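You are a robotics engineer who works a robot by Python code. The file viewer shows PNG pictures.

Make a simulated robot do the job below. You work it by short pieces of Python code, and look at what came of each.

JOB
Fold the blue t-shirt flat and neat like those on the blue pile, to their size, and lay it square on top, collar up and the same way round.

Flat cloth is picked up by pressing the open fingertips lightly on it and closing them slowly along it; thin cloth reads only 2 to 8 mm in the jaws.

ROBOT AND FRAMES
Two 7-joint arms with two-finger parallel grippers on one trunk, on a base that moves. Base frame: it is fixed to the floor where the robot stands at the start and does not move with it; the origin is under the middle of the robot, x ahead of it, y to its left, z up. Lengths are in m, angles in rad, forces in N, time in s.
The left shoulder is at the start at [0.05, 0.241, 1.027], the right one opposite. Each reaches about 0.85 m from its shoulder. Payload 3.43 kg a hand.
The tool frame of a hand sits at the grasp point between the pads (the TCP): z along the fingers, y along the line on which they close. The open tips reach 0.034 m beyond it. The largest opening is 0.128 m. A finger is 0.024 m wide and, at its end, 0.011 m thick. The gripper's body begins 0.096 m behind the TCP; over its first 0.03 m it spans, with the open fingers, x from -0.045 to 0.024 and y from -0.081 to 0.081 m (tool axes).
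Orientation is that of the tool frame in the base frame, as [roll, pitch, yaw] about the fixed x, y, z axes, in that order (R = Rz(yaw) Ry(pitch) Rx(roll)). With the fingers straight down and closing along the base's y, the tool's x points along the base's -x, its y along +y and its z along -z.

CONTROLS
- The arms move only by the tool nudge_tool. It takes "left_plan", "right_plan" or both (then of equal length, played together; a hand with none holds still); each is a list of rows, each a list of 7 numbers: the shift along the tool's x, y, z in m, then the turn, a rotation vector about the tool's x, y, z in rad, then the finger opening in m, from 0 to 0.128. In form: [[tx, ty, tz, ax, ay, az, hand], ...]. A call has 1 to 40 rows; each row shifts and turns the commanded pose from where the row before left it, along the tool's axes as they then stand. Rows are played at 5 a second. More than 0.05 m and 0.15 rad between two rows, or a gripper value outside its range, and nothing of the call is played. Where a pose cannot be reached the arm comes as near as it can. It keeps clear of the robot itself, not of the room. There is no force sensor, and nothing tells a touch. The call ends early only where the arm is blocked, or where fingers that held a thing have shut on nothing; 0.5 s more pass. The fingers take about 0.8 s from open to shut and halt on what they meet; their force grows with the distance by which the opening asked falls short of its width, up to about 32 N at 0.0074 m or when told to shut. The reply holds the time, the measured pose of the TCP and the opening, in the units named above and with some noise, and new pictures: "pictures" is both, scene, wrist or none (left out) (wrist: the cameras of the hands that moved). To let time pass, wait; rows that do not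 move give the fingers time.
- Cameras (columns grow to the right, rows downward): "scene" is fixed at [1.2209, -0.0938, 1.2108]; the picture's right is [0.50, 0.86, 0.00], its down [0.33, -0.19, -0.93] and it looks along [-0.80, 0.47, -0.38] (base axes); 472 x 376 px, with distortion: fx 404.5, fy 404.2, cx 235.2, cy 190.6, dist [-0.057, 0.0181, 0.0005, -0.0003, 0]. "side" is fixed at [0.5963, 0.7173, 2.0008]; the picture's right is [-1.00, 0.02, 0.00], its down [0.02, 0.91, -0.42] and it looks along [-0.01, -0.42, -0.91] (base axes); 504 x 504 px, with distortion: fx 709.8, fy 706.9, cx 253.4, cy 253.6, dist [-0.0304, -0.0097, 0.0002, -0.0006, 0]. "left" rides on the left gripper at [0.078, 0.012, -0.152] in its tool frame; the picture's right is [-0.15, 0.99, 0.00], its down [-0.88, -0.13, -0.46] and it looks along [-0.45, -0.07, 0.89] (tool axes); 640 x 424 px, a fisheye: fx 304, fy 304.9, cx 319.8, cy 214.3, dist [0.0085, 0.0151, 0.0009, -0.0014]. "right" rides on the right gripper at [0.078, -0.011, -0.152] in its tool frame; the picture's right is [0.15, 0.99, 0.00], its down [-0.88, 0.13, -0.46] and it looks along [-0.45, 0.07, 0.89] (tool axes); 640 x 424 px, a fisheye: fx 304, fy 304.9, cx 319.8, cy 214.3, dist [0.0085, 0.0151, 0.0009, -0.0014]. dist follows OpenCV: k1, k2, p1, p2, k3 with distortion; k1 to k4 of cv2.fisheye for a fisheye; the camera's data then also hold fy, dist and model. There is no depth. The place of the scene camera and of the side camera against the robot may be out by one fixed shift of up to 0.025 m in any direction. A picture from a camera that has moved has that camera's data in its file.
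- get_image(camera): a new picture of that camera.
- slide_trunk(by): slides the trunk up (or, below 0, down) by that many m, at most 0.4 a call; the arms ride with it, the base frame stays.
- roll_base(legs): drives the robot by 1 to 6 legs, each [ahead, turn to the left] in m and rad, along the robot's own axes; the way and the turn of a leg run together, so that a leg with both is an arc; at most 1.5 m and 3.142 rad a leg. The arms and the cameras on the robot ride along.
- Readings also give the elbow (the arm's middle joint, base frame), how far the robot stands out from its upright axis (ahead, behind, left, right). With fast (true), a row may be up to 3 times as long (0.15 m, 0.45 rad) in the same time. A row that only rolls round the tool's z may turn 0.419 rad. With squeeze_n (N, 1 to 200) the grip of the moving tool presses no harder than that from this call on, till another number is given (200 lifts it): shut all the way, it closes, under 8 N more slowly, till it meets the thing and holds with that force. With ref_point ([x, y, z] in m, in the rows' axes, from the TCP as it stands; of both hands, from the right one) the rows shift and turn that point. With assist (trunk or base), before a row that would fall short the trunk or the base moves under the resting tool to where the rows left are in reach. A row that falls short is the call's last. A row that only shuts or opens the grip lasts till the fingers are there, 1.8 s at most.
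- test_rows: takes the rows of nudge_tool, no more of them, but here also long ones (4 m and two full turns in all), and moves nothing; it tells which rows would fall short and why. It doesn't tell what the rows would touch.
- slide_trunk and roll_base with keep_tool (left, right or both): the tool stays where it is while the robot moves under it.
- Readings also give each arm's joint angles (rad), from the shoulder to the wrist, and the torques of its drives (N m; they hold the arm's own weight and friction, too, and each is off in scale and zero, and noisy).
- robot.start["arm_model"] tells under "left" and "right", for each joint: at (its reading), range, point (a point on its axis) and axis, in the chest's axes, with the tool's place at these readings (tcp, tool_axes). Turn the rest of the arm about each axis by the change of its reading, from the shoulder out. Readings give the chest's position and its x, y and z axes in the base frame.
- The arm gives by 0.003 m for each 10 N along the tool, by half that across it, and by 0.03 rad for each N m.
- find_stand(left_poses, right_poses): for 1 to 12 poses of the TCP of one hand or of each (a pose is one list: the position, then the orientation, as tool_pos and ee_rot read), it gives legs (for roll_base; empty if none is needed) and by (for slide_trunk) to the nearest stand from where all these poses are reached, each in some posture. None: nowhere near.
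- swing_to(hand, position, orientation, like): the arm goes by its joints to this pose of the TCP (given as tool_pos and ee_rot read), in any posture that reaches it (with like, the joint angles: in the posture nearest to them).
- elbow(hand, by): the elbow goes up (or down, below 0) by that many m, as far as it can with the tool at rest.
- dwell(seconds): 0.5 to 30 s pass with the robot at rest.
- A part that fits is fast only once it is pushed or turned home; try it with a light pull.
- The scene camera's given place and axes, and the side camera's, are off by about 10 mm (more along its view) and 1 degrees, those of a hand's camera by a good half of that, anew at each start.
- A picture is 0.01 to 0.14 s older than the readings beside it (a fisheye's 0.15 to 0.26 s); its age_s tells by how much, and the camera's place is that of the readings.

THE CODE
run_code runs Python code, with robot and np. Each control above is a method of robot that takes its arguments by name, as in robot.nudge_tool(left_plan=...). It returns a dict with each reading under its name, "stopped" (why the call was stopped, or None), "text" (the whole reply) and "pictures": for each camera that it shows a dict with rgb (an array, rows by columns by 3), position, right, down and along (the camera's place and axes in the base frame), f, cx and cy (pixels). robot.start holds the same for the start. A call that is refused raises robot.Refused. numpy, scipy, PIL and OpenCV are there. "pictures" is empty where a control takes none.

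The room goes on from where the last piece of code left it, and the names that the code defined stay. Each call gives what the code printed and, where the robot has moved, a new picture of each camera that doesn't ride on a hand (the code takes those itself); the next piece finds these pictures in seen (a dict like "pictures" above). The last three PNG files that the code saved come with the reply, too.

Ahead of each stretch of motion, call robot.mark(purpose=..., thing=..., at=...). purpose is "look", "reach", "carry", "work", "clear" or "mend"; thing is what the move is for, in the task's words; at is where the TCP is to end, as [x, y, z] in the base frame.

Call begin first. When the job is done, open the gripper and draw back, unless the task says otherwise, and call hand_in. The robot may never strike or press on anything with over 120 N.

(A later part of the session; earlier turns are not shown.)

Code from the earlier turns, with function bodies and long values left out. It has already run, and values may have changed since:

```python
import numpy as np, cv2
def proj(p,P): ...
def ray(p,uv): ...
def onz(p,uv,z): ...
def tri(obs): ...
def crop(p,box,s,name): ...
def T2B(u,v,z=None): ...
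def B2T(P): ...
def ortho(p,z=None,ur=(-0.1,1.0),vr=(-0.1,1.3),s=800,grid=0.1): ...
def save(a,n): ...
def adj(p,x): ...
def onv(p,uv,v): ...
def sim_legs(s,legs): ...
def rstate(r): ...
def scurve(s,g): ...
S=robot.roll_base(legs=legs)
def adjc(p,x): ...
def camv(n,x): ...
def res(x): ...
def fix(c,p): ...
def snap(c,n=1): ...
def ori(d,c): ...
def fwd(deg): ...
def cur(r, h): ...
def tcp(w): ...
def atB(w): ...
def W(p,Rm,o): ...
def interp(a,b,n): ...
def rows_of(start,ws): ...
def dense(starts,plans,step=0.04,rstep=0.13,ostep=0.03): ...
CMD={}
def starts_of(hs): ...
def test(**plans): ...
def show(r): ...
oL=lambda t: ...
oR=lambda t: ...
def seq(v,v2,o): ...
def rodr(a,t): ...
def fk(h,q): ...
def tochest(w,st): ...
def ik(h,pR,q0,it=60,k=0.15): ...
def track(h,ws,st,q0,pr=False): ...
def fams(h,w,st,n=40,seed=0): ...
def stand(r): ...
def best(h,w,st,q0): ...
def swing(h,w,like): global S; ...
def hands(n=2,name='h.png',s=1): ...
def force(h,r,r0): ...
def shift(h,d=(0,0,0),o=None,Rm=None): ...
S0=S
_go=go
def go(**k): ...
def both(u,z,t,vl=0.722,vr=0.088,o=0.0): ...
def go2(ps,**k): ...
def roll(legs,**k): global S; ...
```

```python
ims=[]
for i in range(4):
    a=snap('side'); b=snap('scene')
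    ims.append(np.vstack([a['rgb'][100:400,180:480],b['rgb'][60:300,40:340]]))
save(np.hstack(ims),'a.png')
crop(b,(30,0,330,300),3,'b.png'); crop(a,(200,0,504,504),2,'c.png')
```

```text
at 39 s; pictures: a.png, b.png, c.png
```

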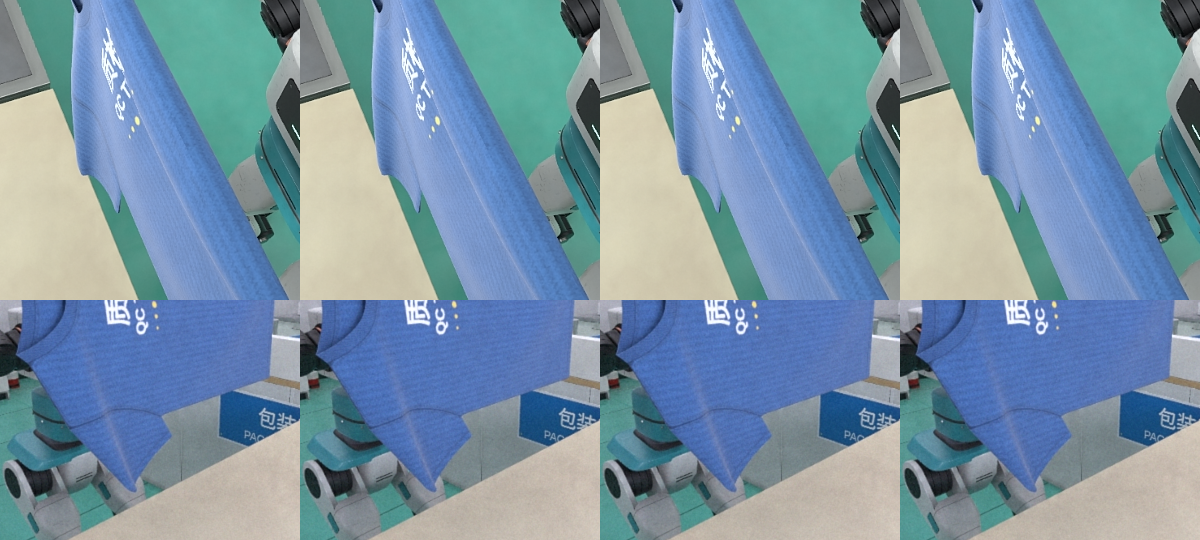

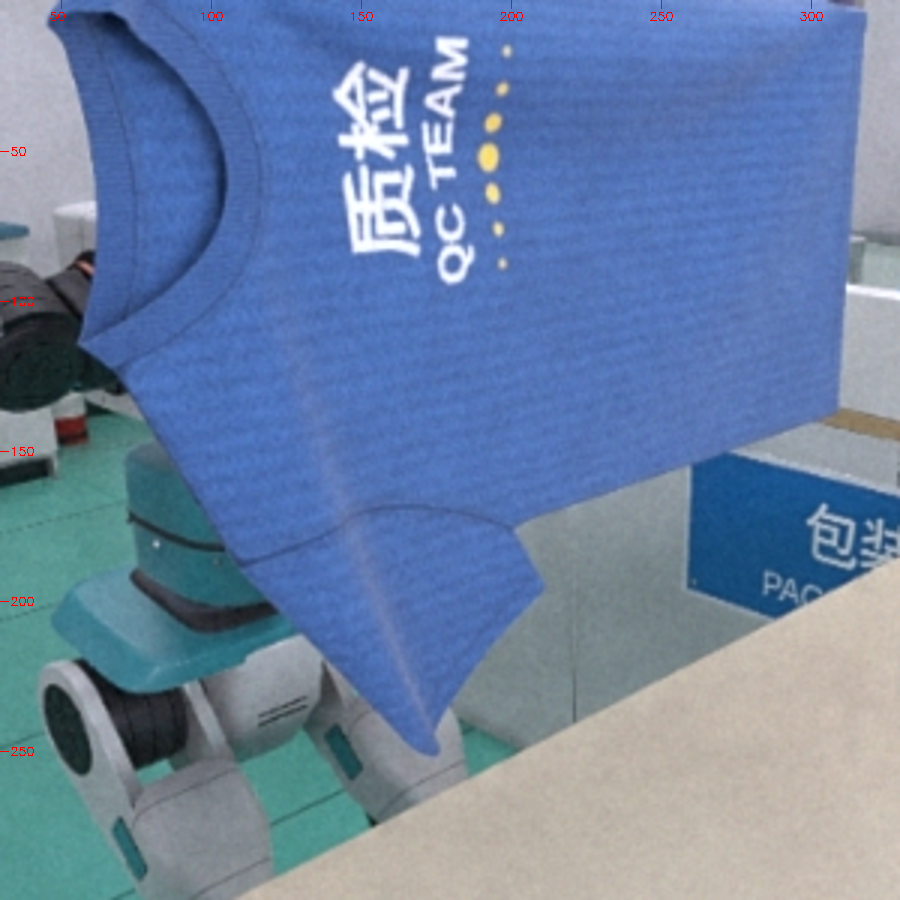

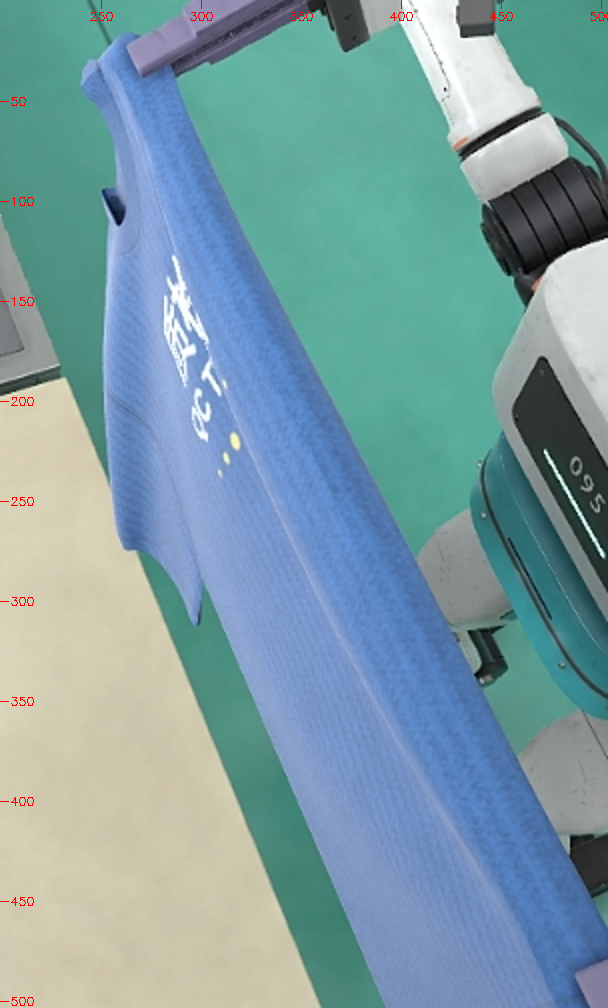

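```python
for n,ua,ub in [('tip',(263,274),(173,251)),('cuff low',(297,311),(210.5,196)),('dot',(317,220),(192.5,52))]:
    X,e=tri([(a,ua),(b,ub)]); print(n,B2T(X).round(3),e)
ps=[both(-0.05,1.20,64),both(-0.04,1.12,52),both(0.06,1.02,38),both(0.17,0.92,25),both(0.28,0.815,25)]
r=test(left=[p[0] for p in ps],right=[p[1] for p in ps])
for h,i in [('left',0),('right',1)]: track(h,[CMD[h]]+[p[i] for p in ps],stand(S),np.array(S[h+'_joint angles']),True)
```

```text
tip [0.014 0.219 0.791] [array([ 0.5, -0.8]), array([0.8, 0.3])]
cuff low [-0.001  0.338  0.871] [array([-0.2,  0.3]), array([-0.3, -0.1])]
dot [-0.02   0.32   1.165] [array([ 1.4, -3.4]), array([2.3, 1.2])]
every row is in reach
   [ 2.59  1.18 -1.28  1.95  1.56 -1.72 -0.82] e 0.000 m 0.29 elbow [-0.32  0.91  1.15]
   [ 2.44  1.32 -1.15  2.17  1.63 -1.75 -0.73] e 0.000 m 0.26 elbow [-0.34  0.93  1.1 ]
   [ 2.33  1.37 -1.22  2.22  1.68 -1.75 -0.71] e 0.000 m 0.26 elbow [-0.34  0.93  1.09]
   [ 2.11  1.23 -1.46  2.01  1.53 -1.57 -0.8 ] e 0.000 m 0.43 elbow [-0.29  0.92  1.09]
   [ 1.9   0.92 -1.61  1.5   1.51 -1.44 -0.99] e 0.000 m 0.57 elbow [-0.2   0.87  1.09]
   [ 1.63  0.61 -1.58  0.93  1.46 -1.21 -1.24] e 0.000 m 0.80 elbow [-0.13  0.79  1.04]
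   [ 2.62  1.13 -1.31  1.98 -1.57  1.72 -0.73] e 0.000 m 0.29 elbow [-0.31 -0.12  1.16]
   [ 2.49  1.25 -1.19  2.2  -1.51  1.77 -0.62] e 0.000 m 0.24 elbow [-0.32 -0.14  1.12]
   [ 2.39  1.3  -1.27  2.26 -1.45  1.76 -0.6 ] e 0.000 m 0.25 elbow [-0.32 -0.14  1.11]
   [ 2.16  1.18 -1.52  2.04 -1.6   1.57 -0.7 ] e 0.000 m 0.43 elbow [-0.27 -0.13  1.1 ]
   [ 1.93  0.89 -1.66  1.54 -1.61  1.43 -0.91] e 0.000 m 0.58 elbow [-0.19 -0.08  1.1 ]
   [ 1.67  0.6  -1.65  0.99 -1.66  1.19 -1.15] e 0.000 m 0.82 elbow [-0.12 -0.01  1.05]
at 41 s; pictures: scene, side
```

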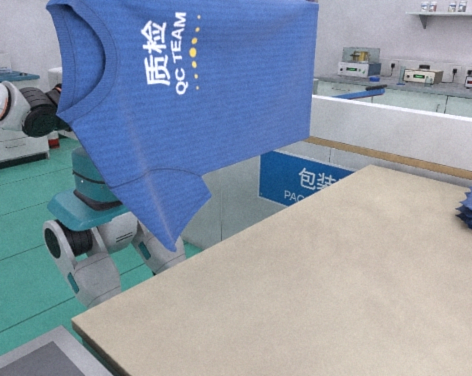

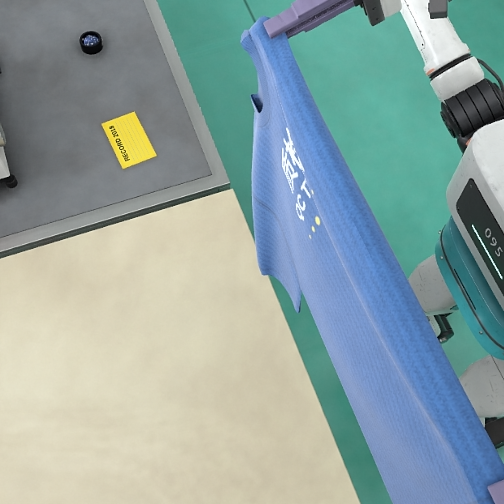

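```python
ps=[both(-0.072,1.255,66),both(-0.078,1.20,60),both(-0.06,1.09,48),both(0.06,1.00,36),both(0.19,0.90,28),both(0.325,0.80,33)]
r=test(left=[p[0] for p in ps],right=[p[1] for p in ps])
if 'every row' in r['text']:
    robot.mark(purpose='work',thing='blue t-shirt',at=atB(both(0.51,0.76,33)[0]))
    go2(ps,step=0.02)
    P6=hands(1)
```

```text
every row is in reach
t 49.8 stopped None base [-0.44   0.387  0.005] chest z 1.0268
left tip [0.3252 0.7223 0.8004] err mm [0.2 0.3 0.4] dir [ 0.546  0.002 -0.838] open 0.0044 elbow [-0.12  0.78  1.04] 
   q [1.653, 0.557, -1.78, 0.827, 1.562, -0.942, -1.248] tq [20.98, -0.48, 2.88, -2.62, -0.37, 0.75, -0.11]
right tip [0.3249 0.0868 0.8004] err mm [-0.1 -1.2  0.4] dir [ 0.548 -0.001 -0.837] open 0.0052 elbow [-0.11  0.01  1.04] 
   q [1.642, 0.538, -1.744, 0.883, -1.662, 0.965, -1.154] tq [16.74, -0.78, 4.55, -1.59, -0.55, -0.5, -0.08]
at 50 s; pictures: scene, side, h.png
```

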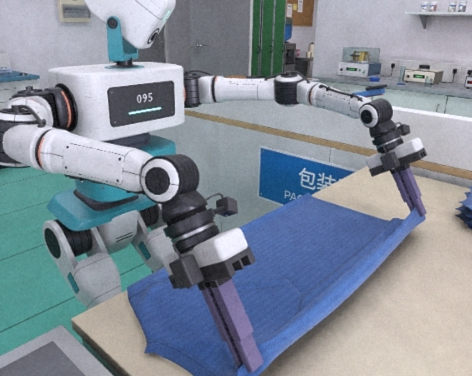

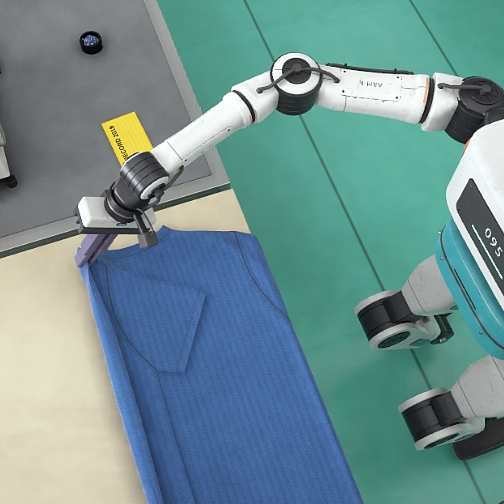

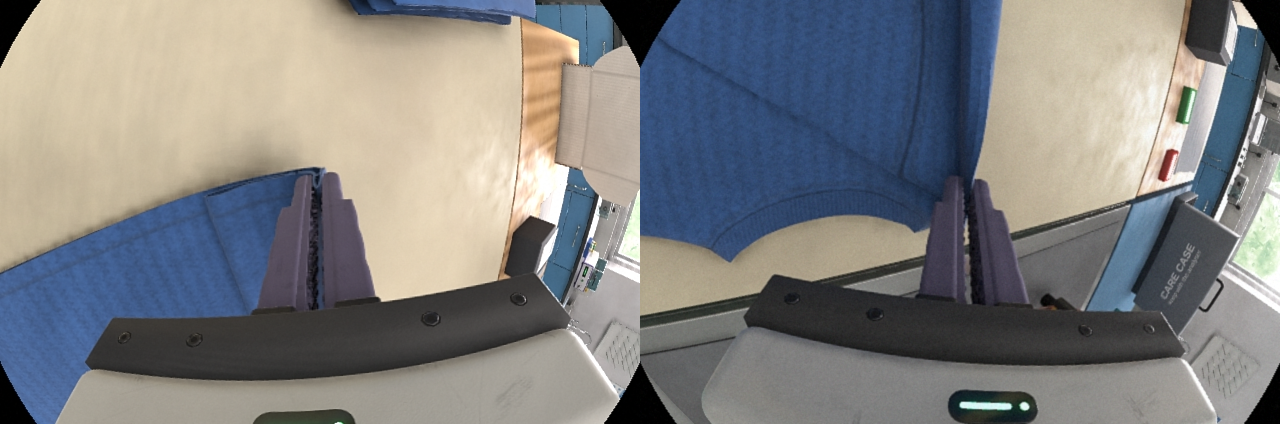

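```python
roll([[0.182,-0.005]])
P7=hands(1)
sd=snap('side'); sc=snap('scene')
ZC=0.754
save(np.hstack([ortho(sd,z=ZC,ur=(-0.1,0.65),vr=(-0.05,0.85),s=800,grid=0.1),ortho(sc,z=ZC,ur=(-0.1,0.65),vr=(-0.05,0.85),s=800,grid=0.1)]),'a.png')
```

```text
t 51.8 stopped None base [-0.259  0.391 -0.002] chest z 1.0268
left tip [0.5054 0.7214 0.8003] err mm [0. 0. 0.] dir [ 0.546  0.003 -0.838] open 0.0044 elbow [0.06 0.78 1.04] 
   q [1.655, 0.557, -1.78, 0.827, 1.56, -0.942, -1.248] tq [21.33, -0.28, 2.91, -2.28, -0.28, 0.68, -0.11]
right tip [0.5041 0.0864 0.7999] err mm [0. 0. 0.] dir [ 0.548 -0.004 -0.837] open 0.0052 elbow [0.07 0.01 1.04] 
   q [1.642, 0.536, -1.744, 0.883, -1.662, 0.965, -1.152] tq [16.53, 0.12, 4.46, -1.38, -0.56, -0.57, -0.06]
at 52 s; pictures: scene, side, h.png, a.png
```

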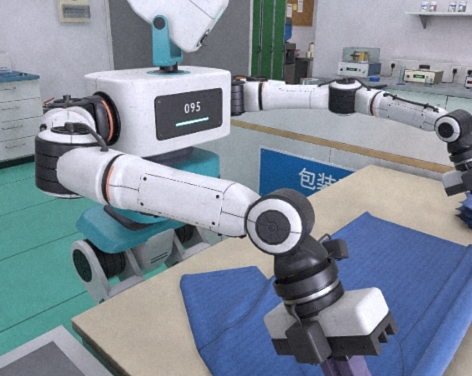

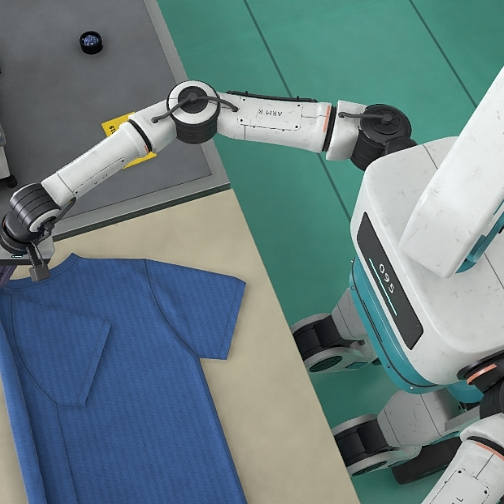

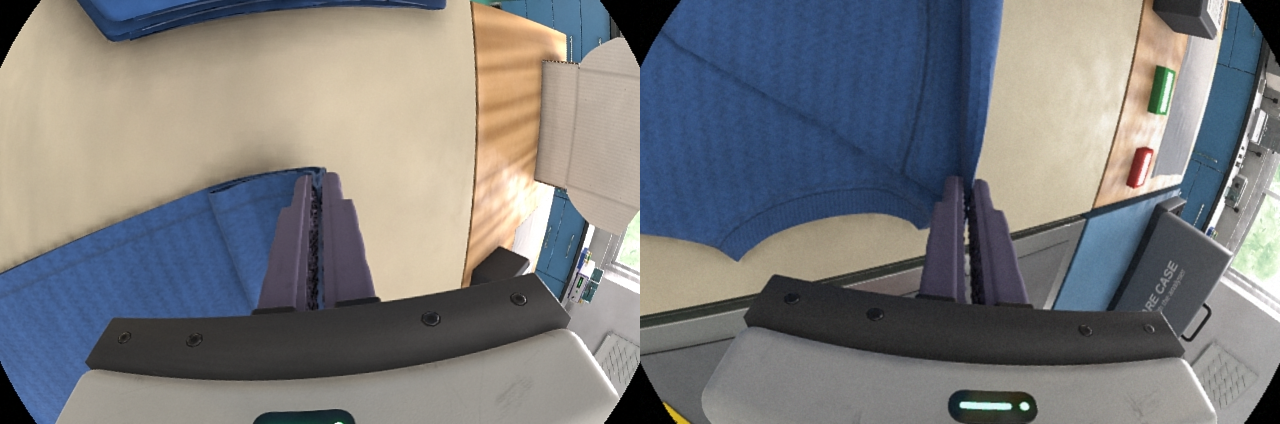

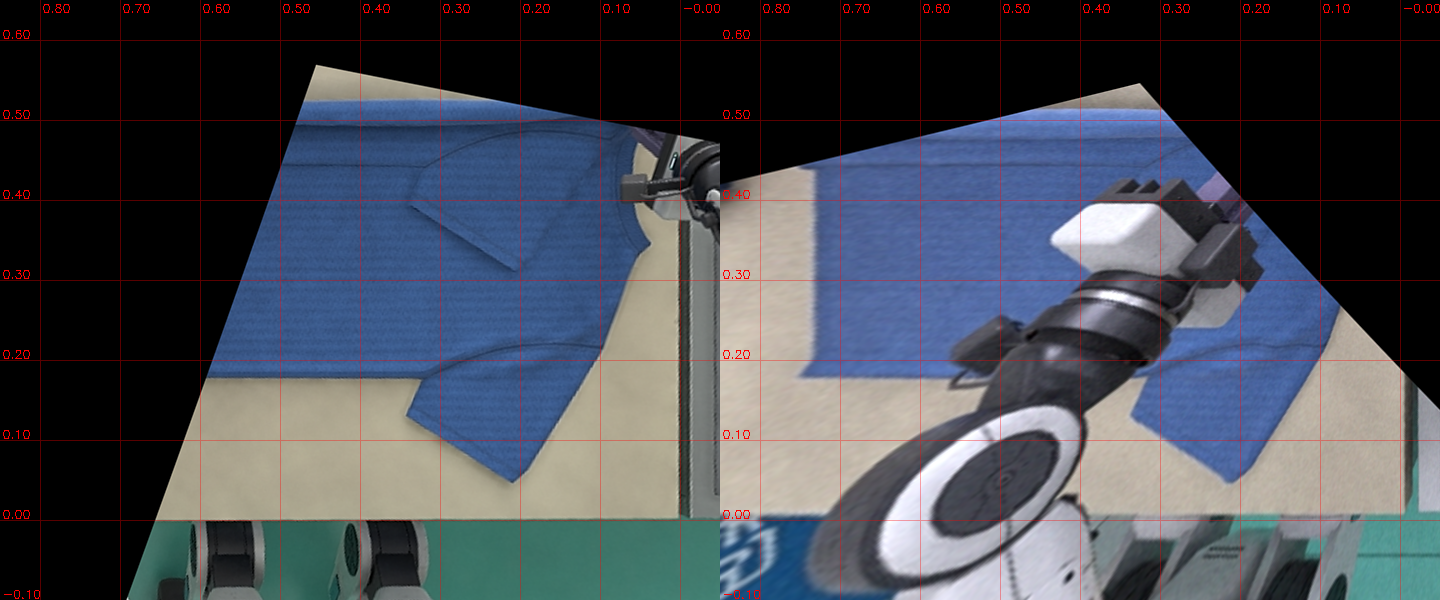

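```python
vl,vr=CMD['left'][0][1],CMD['right'][0][1]
p1=[both(0.525,0.78,35,vl,vr),both(0.536,0.767,36,vl,vr)]
p2=[both(0.537,0.772,36,vl,vr,0.028),both(0.548,0.80,42,vl,vr,0.03),both(0.52,0.87,42,vl,vr,0.04)]
ps=p1+p2
r=test(left=[p[0] for p in ps],right=[p[1] for p in ps])
for h,i in [('left',0),('right',1)]: track(h,[CMD[h]]+[p[i] for p in ps],stand(S),np.array(S[h+'_joint angles']),True)
if 'every row' in r['text']:
    go2(p1,step=0.012)
    robot.mark(purpose='clear',thing='blue t-shirt',at=atB(p2[-1][0]))
    go2(p2,step=0.015,ostep=0.014)
    P8=hands(2)
    sd=snap('side',2); sc=snap('scene',2)
    save(np.hstack([ortho(sd,z=ZC,ur=(-0.1,0.65),vr=(-0.05,0.85),s=800,grid=0.1),ortho(sc,z=ZC,ur=(-0.1,0.65),vr=(-0.05,0.85),s=800,grid=0.1)]),'a.png')
    save(np.hstack([ortho(P8['left'],z=ZC,ur=(0.1,0.8),vr=(0.45,1.0),s=1000,grid=0.05),ortho(P8['right'],z=ZC,ur=(0.1,0.8),vr=(-0.05,0.5),s=1000,grid=0.05)]),'b.png')
```

```text
every row is in reach
   [ 1.64  0.57 -1.73  0.84  1.52 -0.96 -1.23] e 0.000 m 0.81 elbow [0.06 0.78 1.04]
   [ 1.53  0.5  -1.58  0.71  1.42 -0.93 -1.31] e 0.000 m 0.68 elbow [0.07 0.76 1.02]
   [ 1.48  0.45 -1.49  0.61  1.37 -0.9  -1.37] e 0.000 m 0.58 elbow [0.08 0.75 1.  ]
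   [ 1.47  0.45 -1.43  0.6   1.33 -0.93 -1.38] e 0.000 m 0.57 elbow [0.08 0.75 1.  ]
   [ 1.46  0.52 -1.4   0.74  1.23 -0.87 -1.28] e 0.000 m 0.71 elbow [0.07 0.77 1.  ]
   [ 1.55  0.64 -1.36  0.98  1.19 -1.04 -1.18] e 0.000 m 0.95 elbow [0.05 0.8  1.03]
   [ 1.63  0.54 -1.72  0.88 -1.68  0.97 -1.16] e 0.000 m 0.85 elbow [0.07 0.01 1.04]
   [ 1.55  0.47 -1.63  0.74 -1.72  0.92 -1.23] e 0.000 m 0.70 elbow [0.08 0.03 1.02]
   [ 1.51  0.42 -1.59  0.64 -1.74  0.89 -1.29] e 0.000 m 0.61 elbow [0.08 0.04 1.01]
   [ 1.51  0.42 -1.57  0.64 -1.75  0.9  -1.29] e 0.000 m 0.60 elbow [0.08 0.04 1.01]
   [ 1.53  0.48 -1.58  0.77 -1.83  0.83 -1.18] e 0.000 m 0.73 elbow [0.07 0.02 1.01]
   [ 1.66  0.61 -1.58  1.   -1.85  0.97 -1.08] e 0.000 m 0.97 elbow [ 0.06 -0.01  1.05]
t 54.2 stopped None base [-0.261  0.387  0.001] chest z 1.0268
left tip [0.5354 0.7213 0.7667] err mm [-0.6 -0.1 -0.3] dir [ 0.59  -0.001 -0.807] open 0.0044 elbow [0.08 0.75 1.02] 
   q [1.546, 0.454, -1.733, 0.616, 1.576, -0.833, -1.36] tq [21.51, 0.79, 2.04, -1.61, -0.29, 1.02, -0.05]
right tip [0.5351 0.086  0.7669] err mm [-0.9 -0.4 -0.1] dir [ 0.588 -0.002 -0.809] open 0.0052 elbow [0.08 0.04 1.02] 
   q [1.546, 0.429, -1.717, 0.667, -1.644, 0.85, -1.26] tq [17.24, 0.11, 3.63, -1.48, -0.42, -0.62, -0.12]
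t 56.9 stopped None base [-0.261  0.387  0.001] chest z 1.0274
left tip [0.5195 0.7219 0.8699] err mm [-0.5  0.4 -0.1] dir [ 0.67   0.    -0.742] open 0.0404 elbow [0.05 0.8  1.07] 
   q [1.744, 0.641, -1.772, 0.984, 1.456, -0.878, -1.14] tq [19.88, -1.23, 3.72, -1.95, -0.2, 1.06, -0.07]
right tip [0.5191 0.0861 0.8701] err mm [-0.9 -0.3  0.1] dir [ 0.669 -0.001 -0.743] open 0.0402 elbow [ 0.05 -0.01  1.07] 
   q [1.73, 0.607, -1.738, 1.018, -1.758, 0.913, -1.052] tq [15.38, -1.98, 5.37, -1.51, -0.4, -0.65, -0.11]
at 57 s; pictures: scene, side, h.png, a.png, b.png
```

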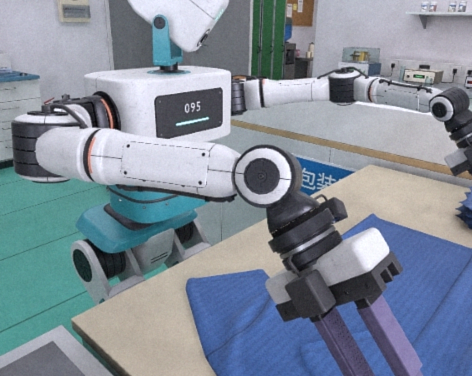

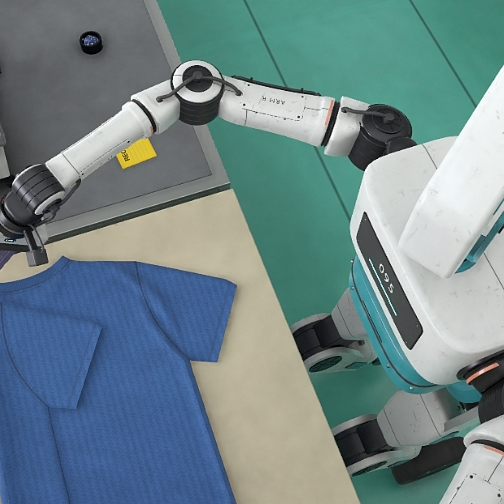

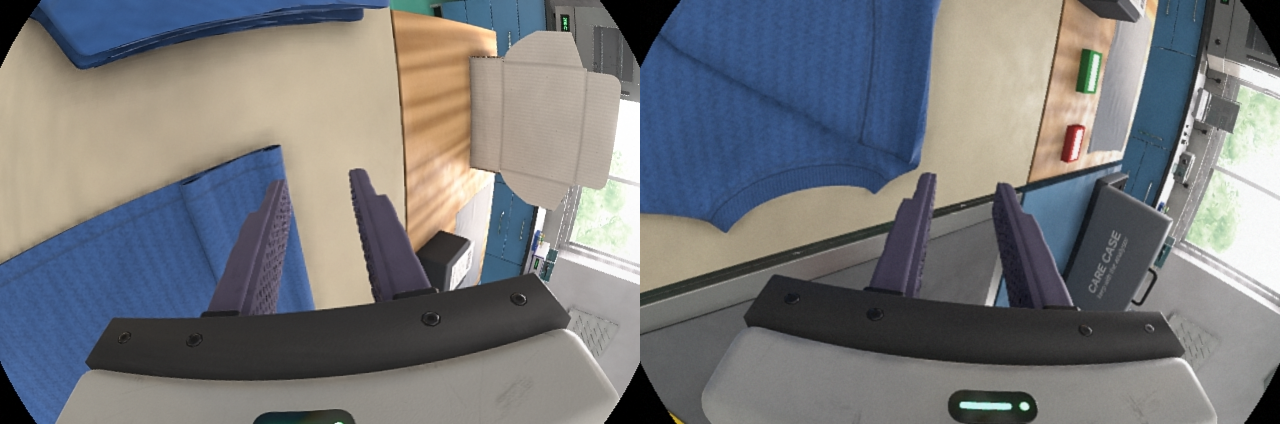

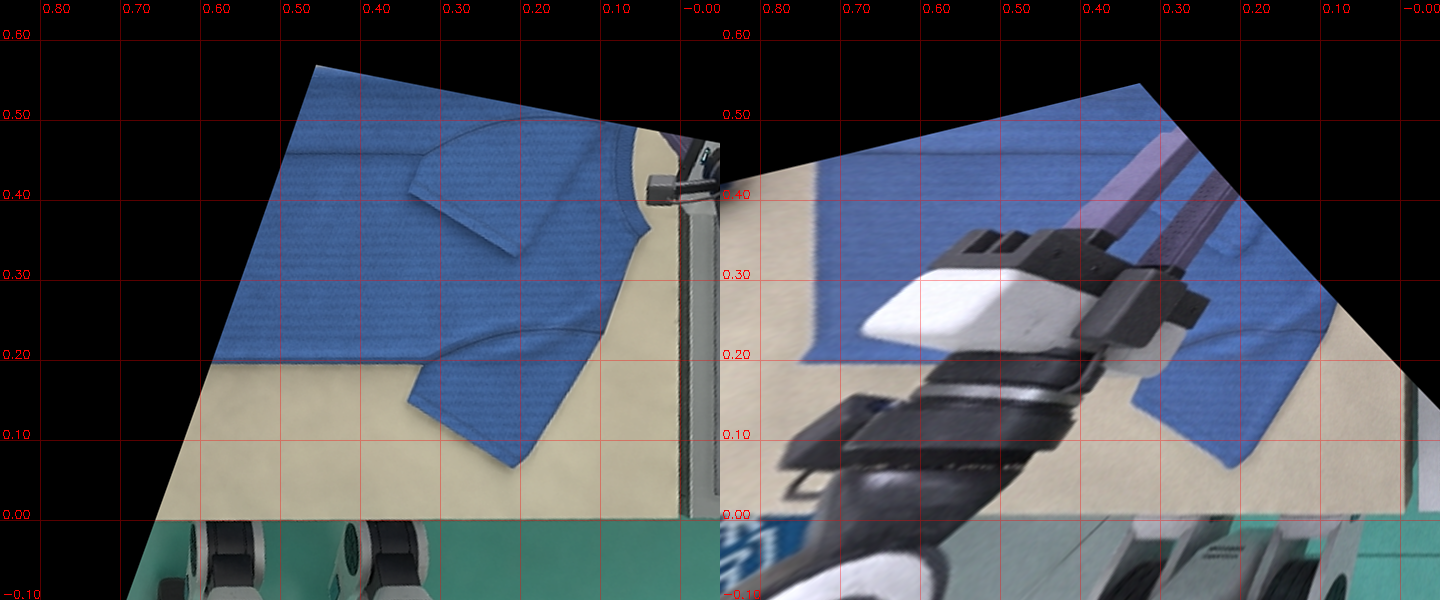

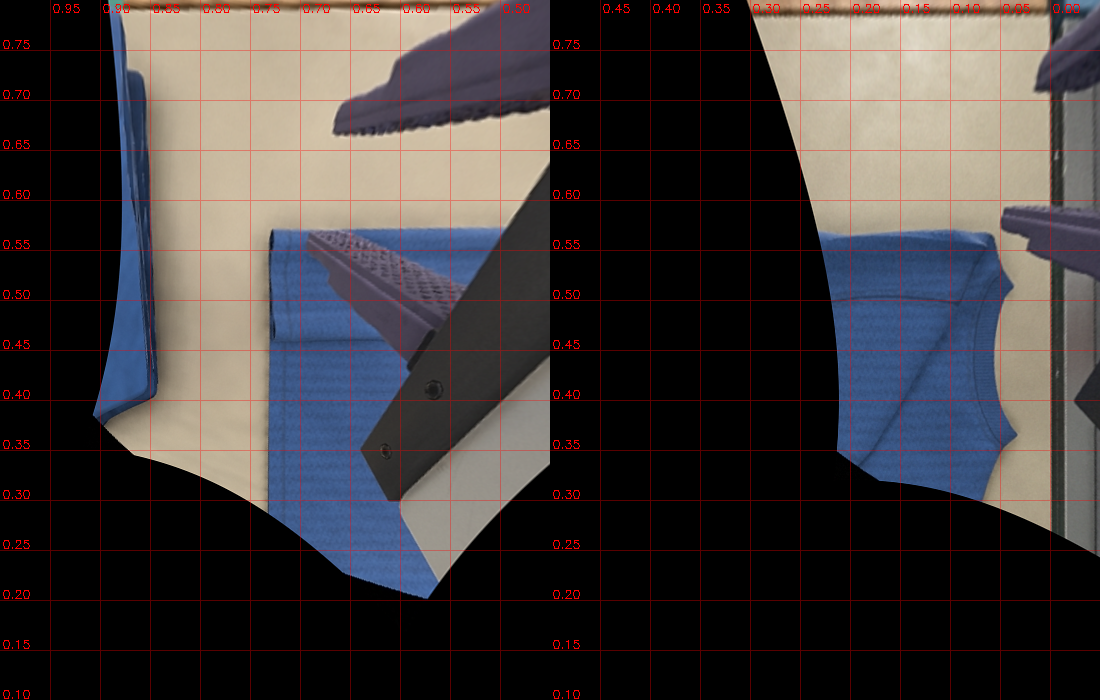

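```python
pl=[W([0.30,0.718,0.86],oL(10),.044),W([0.222,0.718,0.80],oL(0),.044),W([0.222,0.718,0.775],oL(0),.044)]
pr=[W([0.24,0.19,0.86],oL(10),.044),W([0.114,0.235,0.80],oL(0),.044),W([0.114,0.235,0.775],oL(0),.044)]
r=test(left=pl+[W([0.222,0.718,0.75],oL(0),.044),W([0.29,0.718,0.80],oL(0),0),W([0.34,0.718,0.765],oL(0),0),W([0.42,0.718,0.775],oL(18),0.03)],right=pr+[W([0.114,0.235,0.75],oL(0),.044),W([0.29,0.235,0.89],oL(0),0),W([0.445,0.235,0.77],oL(17),0),W([0.52,0.235,0.78],oL(34),0.03)])
if 'every row' in r['text']:
    robot.mark(purpose='reach',thing='blue t-shirt',at=atB(W([0.114,0.235,0.75],oL(0),0)))
    go(left=pl,right=pr)
    P9=hands(3)
    save(np.hstack([ortho(P9['left'],z=0.754,ur=(0.05,0.6),vr=(0.55,0.85),s=1600,grid=0.05),ortho(P9['right'],z=0.754,ur=(0.0,0.55),vr=(0.0,0.45),s=1600,grid=0.05)]),'b.png')
    sd=snap('side',2); save(ortho(sd,z=ZC,ur=(0,0.6),vr=(0,0.65),s=1400,grid=0.05),'a.png')
```

```text
every row is in reach
t 59.9 stopped None base [-0.261  0.387  0.001] chest z 1.0259
left tip [0.2206 0.7179 0.7744] err mm [-1.4 -0.1 -0.6] dir [ 0.004  0.    -1.   ] open 0.0434 elbow [-0.03  0.88  1.07] 
   q [1.843, 1.004, -1.88, 1.676, 1.705, -1.477, -0.923] tq [15.15, -2.14, 4.13, -1.4, 0.0, 0.02, -0.07]
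right tip [0.1126 0.2352 0.7751] err mm [-1.4  0.2  0.1] dir [-0.002 -0.002 -1.   ] open 0.0432 elbow [ 0.02 -0.05  1.09] 
   q [1.848, 0.747, -1.817, 2.117, -1.424, 1.422, -0.237] tq [10.44, -1.02, 5.47, -1.5, -0.1, 0.02, -0.13]
at 60 s; pictures: scene, side, h.png, b.png, a.png
```

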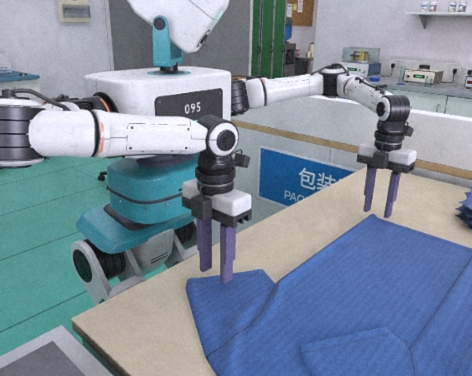

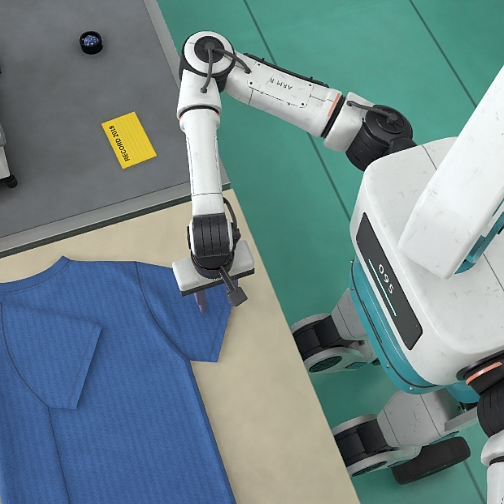

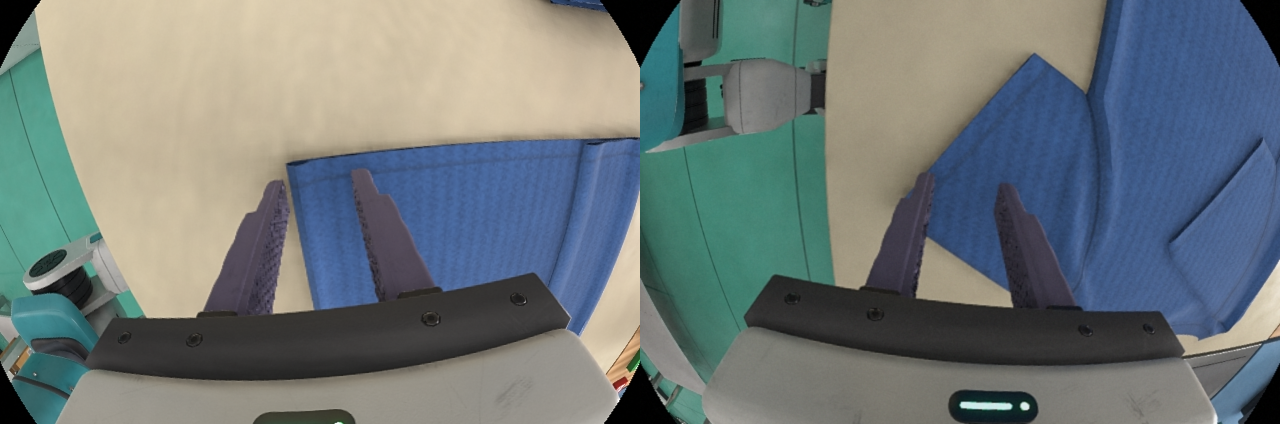

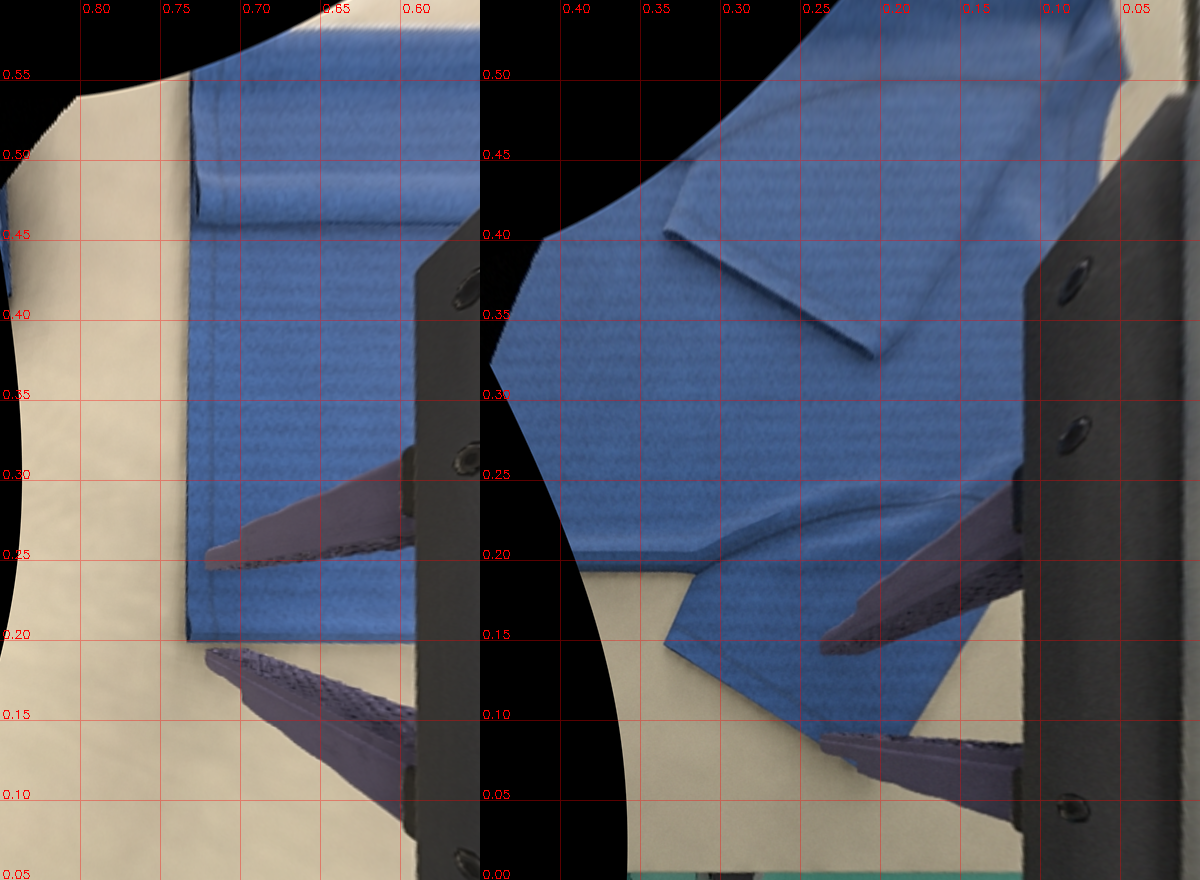

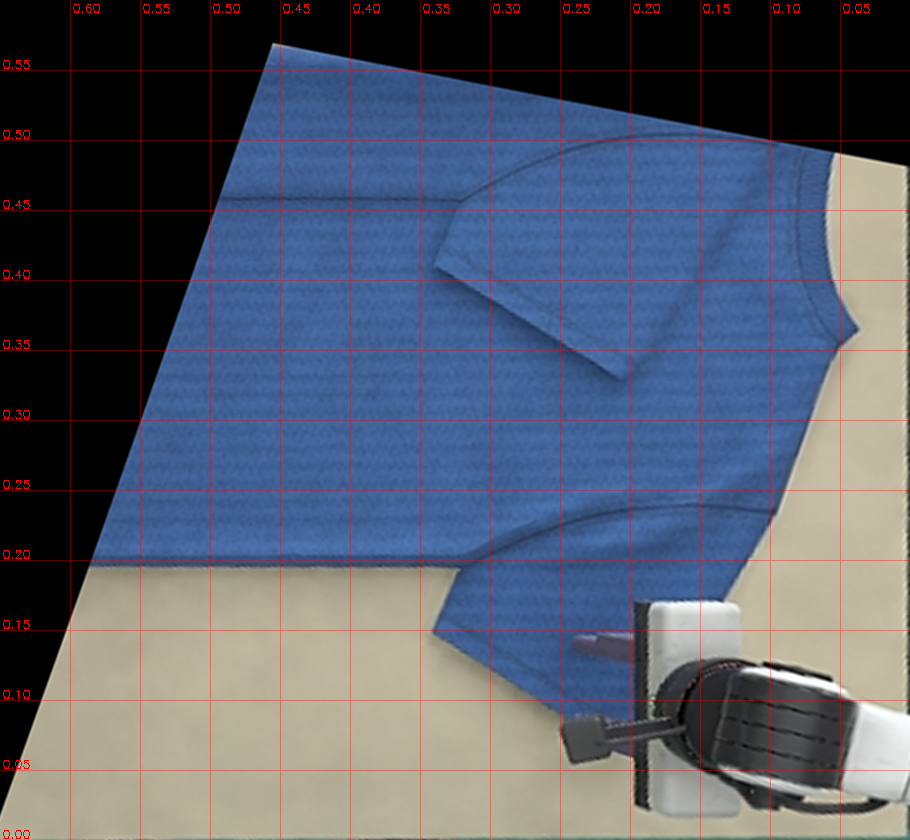

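```python
S0=S
go(step=0.01,left=[W([0.228,0.719,0.7495],oL(0),.044)],right=[W([0.117,0.235,0.7490],oL(0),.044)])
for h in CMD: print(h,force(h,S,S0).round(1))
go(ostep=0.004,left=[shift('left',(0.019,0,0),o=0.0),shift('left',(0.019,0,0),o=0.0)],right=[shift('right',(0.019,0,0),o=0.0),shift('right',(0.019,0,0),o=0.0)])
P10=hands(2)
```

```text
t 60.9 stopped None base [-0.261  0.387  0.001] chest z 1.0275
left tip [0.2272 0.7189 0.752 ] err mm [-0.8 -0.1  2.5] dir [ 0.007 -0.002 -1.   ] open 0.0433 elbow [-0.03  0.88  1.06] 
   q [1.806, 0.986, -1.913, 1.648, 1.688, -1.412, -0.937] tq [11.5, -1.63, 2.83, -1.68, -0.33, 0.27, -0.1]
right tip [0.1157 0.2358 0.7518] err mm [-1.3  0.8  2.8] dir [-0.002  0.002 -1.   ] open 0.0433 elbow [ 0.03 -0.05  1.08] 
   q [1.798, 0.738, -1.848, 2.105, -1.485, 1.381, -0.237] tq [9.16, -0.65, 3.76, -1.16, -0.39, 0.1, -0.14]
left [-2.  -0.4  8.1]
right [0.1 1.4 4.3]
t 63.6 stopped None base [-0.261  0.387  0.001] chest z 1.0273
left tip [0.2459 0.7191 0.7521] err mm [-1.1  0.1  2.6] dir [ 0.002 -0.003 -1.   ] open 0.0035 elbow [-0.01  0.87  1.06] 
   q [1.784, 0.932, -1.895, 1.548, 1.705, -1.421, -0.988] tq [13.06, -1.13, 2.63, -0.63, -0.17, 0.42, -0.04]
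right tip [0.1344 0.2358 0.7517] err mm [-1.6  0.8  2.7] dir [ 0.     0.004 -1.   ] open 0.0036 elbow [ 0.03 -0.04  1.07] 
   q [1.785, 0.723, -1.841, 2.035, -1.48, 1.384, -0.29] tq [9.14, -1.47, 3.73, -1.08, -0.61, -0.11, -0.09]
at 64 s; pictures: scene, side, h.png
```

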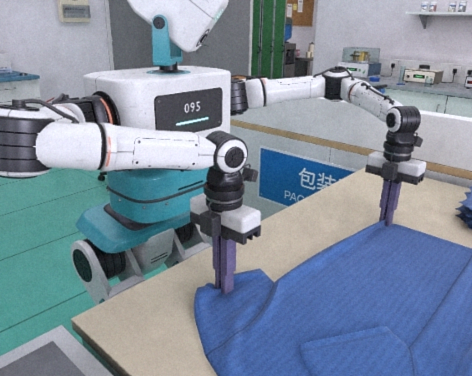

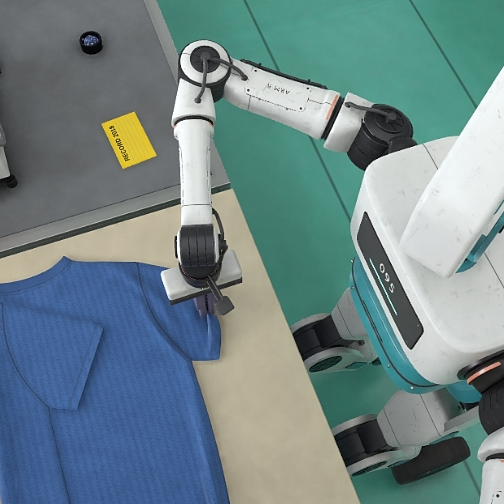

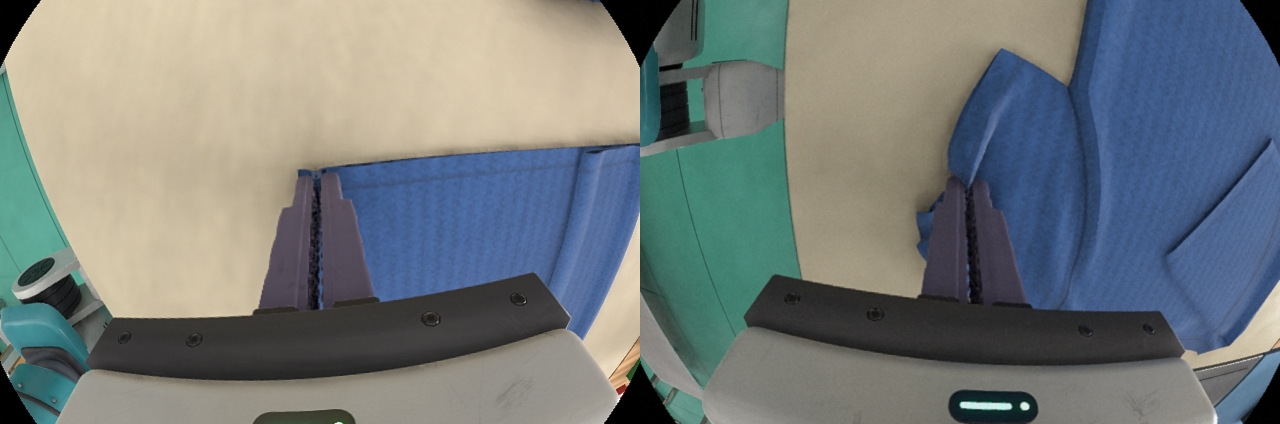

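```python
def arc2(deg):
    th=np.radians(deg); f=deg/180
    l=W([0.2885-0.0415*np.cos(th),0.721,0.752+0.043*np.sin(th)+0.012*f],oL(0),0)
    u=0.288-0.152*np.cos(th)
    r=W([u,0.234,0.752+0.13*np.sin(th)+0.018*f],oL(max(0,(u-0.30)/0.14*16)),0)
    return l,r
robot.mark(purpose='work',thing='blue t-shirt',at=atB(arc2(180)[1]))
go2([arc2(a) for a in range(10,161,10)],step=0.03)
def views2(name='b.png',zc=0.758,ur=(0.15,0.65),n=2):
    P=hands(n); sd=snap('side',n); sc=snap('scene',n)
    save(np.hstack([ortho(P['left'],z=zc,ur=ur,vr=(0.45,0.85),s=1100,grid=0.05),ortho(P['right'],z=zc,ur=ur,vr=(0.0,0.45),s=1100,grid=0.05)]),name)
    save(np.hstack([ortho(sd,z=zc,ur=ur,vr=(0,0.65),s=1000,grid=0.05),ortho(sc,z=zc,ur=ur,vr=(0,0.85),s=1000,grid=0.05)]),'a.png')
    P['side']=sd;P['scene']=sc; return P
P11=views2()
```

```text
t 67.3 stopped None base [-0.261  0.387  0.001] chest z 1.0274
left tip [0.3258 0.721  0.7768] err mm [-1.7  0.  -0.6] dir [ 0.006  0.002 -1.   ] open 0.0035 elbow [0.04 0.81 1.07] 
   q [1.749, 0.691, -1.848, 1.096, 1.765, -1.487, -1.196] tq [19.19, -0.57, 3.47, -1.46, -0.18, 0.04, -0.02]
right tip [0.4298 0.2349 0.8126] err mm [-1.   0.9  0.2] dir [ 0.257  0.    -0.966] open 0.0036 elbow [0.09 0.09 1.07] 
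   q [1.723, 0.236, -1.756, 0.798, -1.497, 1.347, -1.007] tq [17.13, -0.13, 3.72, -1.45, -0.46, -0.32, -0.05]
at 68 s; pictures: scene, side, h.png, b.png, a.png
```

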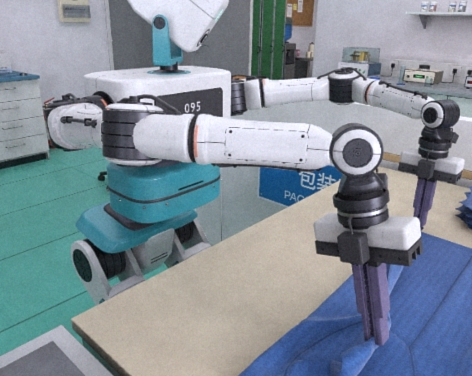

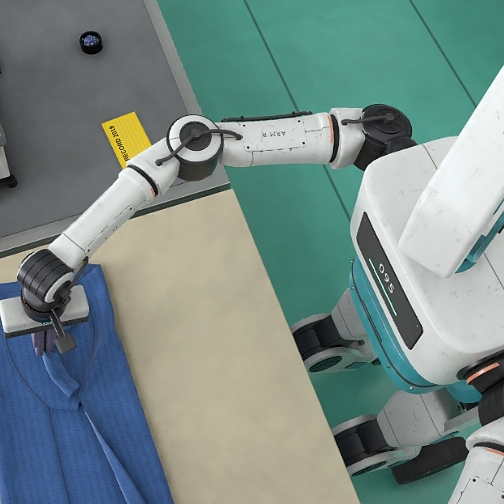

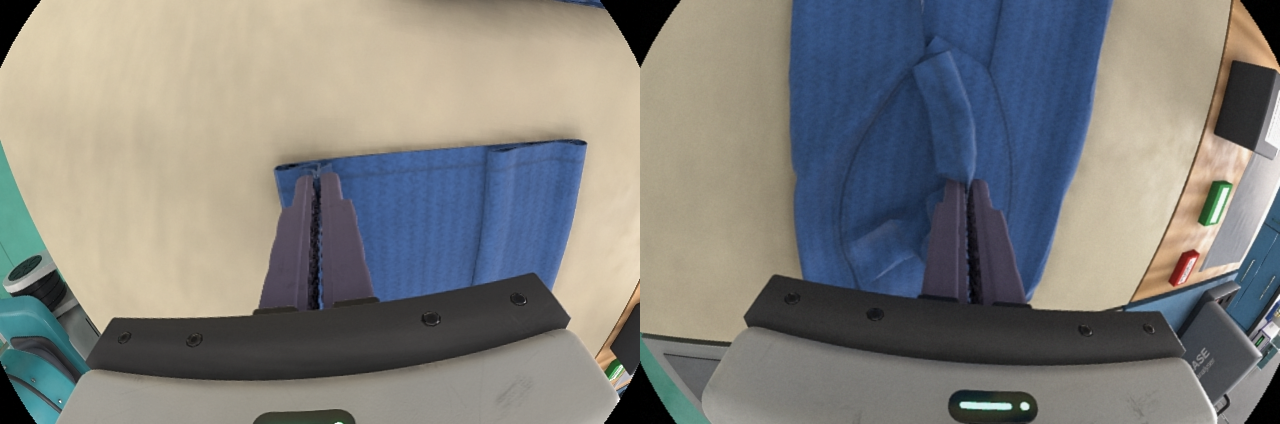

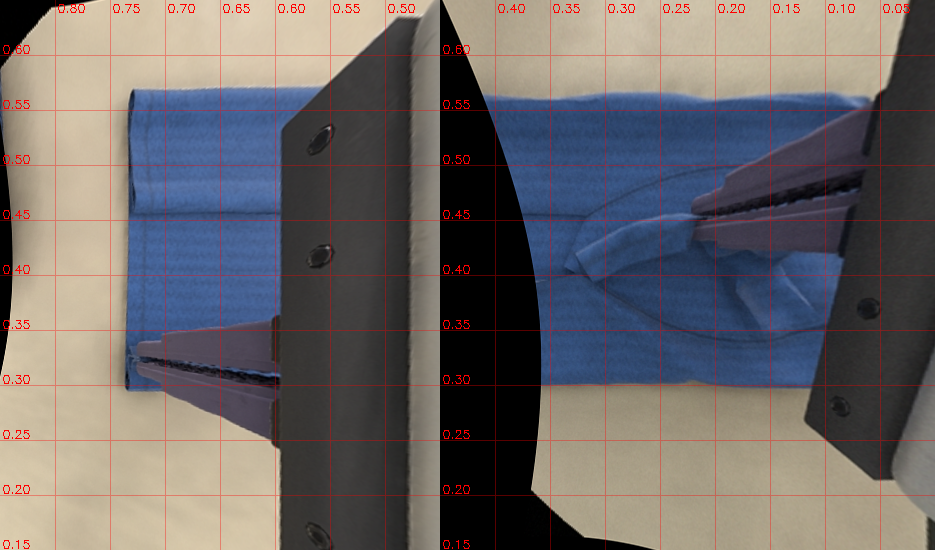

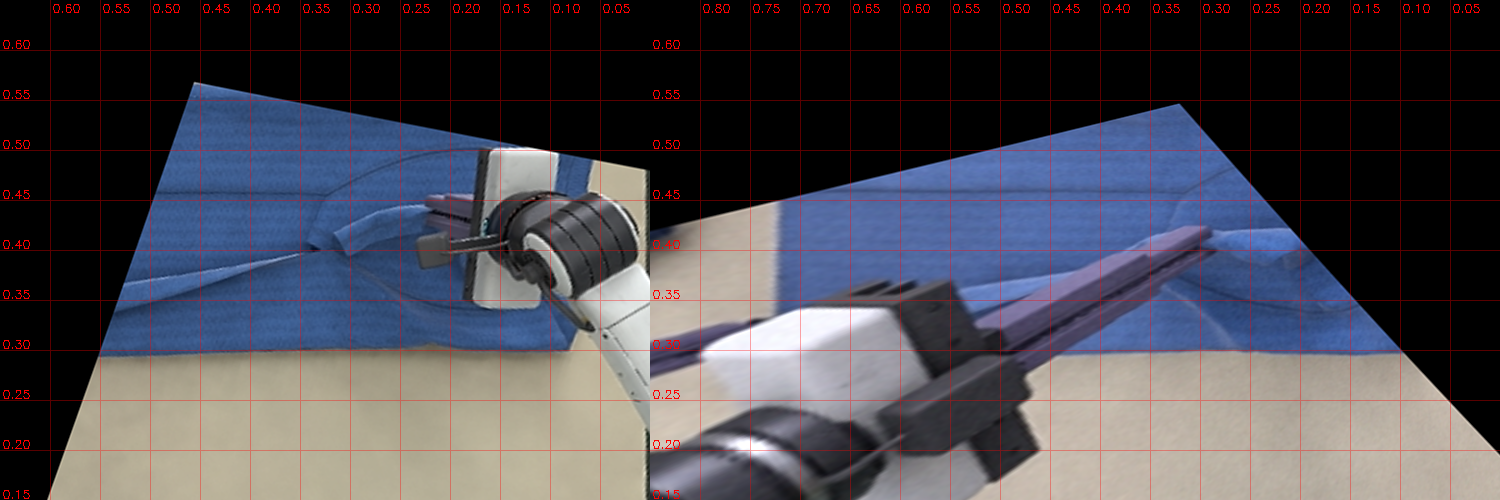

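```python
go(step=0.012,quiet=True,left=[W([0.334,0.721,0.764],oL(0),0)],right=[W([0.441,0.234,0.772],oL(17),0)])
robot.mark(purpose='clear',thing='blue t-shirt',at=atB(W([0.46,0.234,0.776],oL(22),0)))
go(step=0.01,ostep=0.015,left=[W([0.355,0.721,0.766],oL(4),0.045)],right=[W([0.462,0.234,0.781],oL(22),0.045)])
P12=views2()
```

```text
t 70.6 stopped None base [-0.261  0.387  0.001] chest z 1.0271
left tip [0.3537 0.7211 0.766 ] err mm [-1.3  0.1 -0. ] dir [ 0.074 -0.    -0.997] open 0.0454 elbow [0.05 0.8  1.06] 
   q [1.733, 0.654, -1.873, 1.031, 1.761, -1.396, -1.225] tq [18.95, -0.51, 3.18, -1.6, -0.05, 0.1, -0.06]
right tip [0.4609 0.2345 0.7813] err mm [-1.1  0.5  0.3] dir [ 0.371 -0.    -0.928] open 0.0447 elbow [0.1  0.09 1.05] 
   q [1.663, 0.243, -1.785, 0.815, -1.588, 1.176, -0.962] tq [16.84, -0.74, 4.1, -1.26, -0.39, -0.35, -0.05]
at 71 s; pictures: scene, side, h.png, b.png, a.png
```

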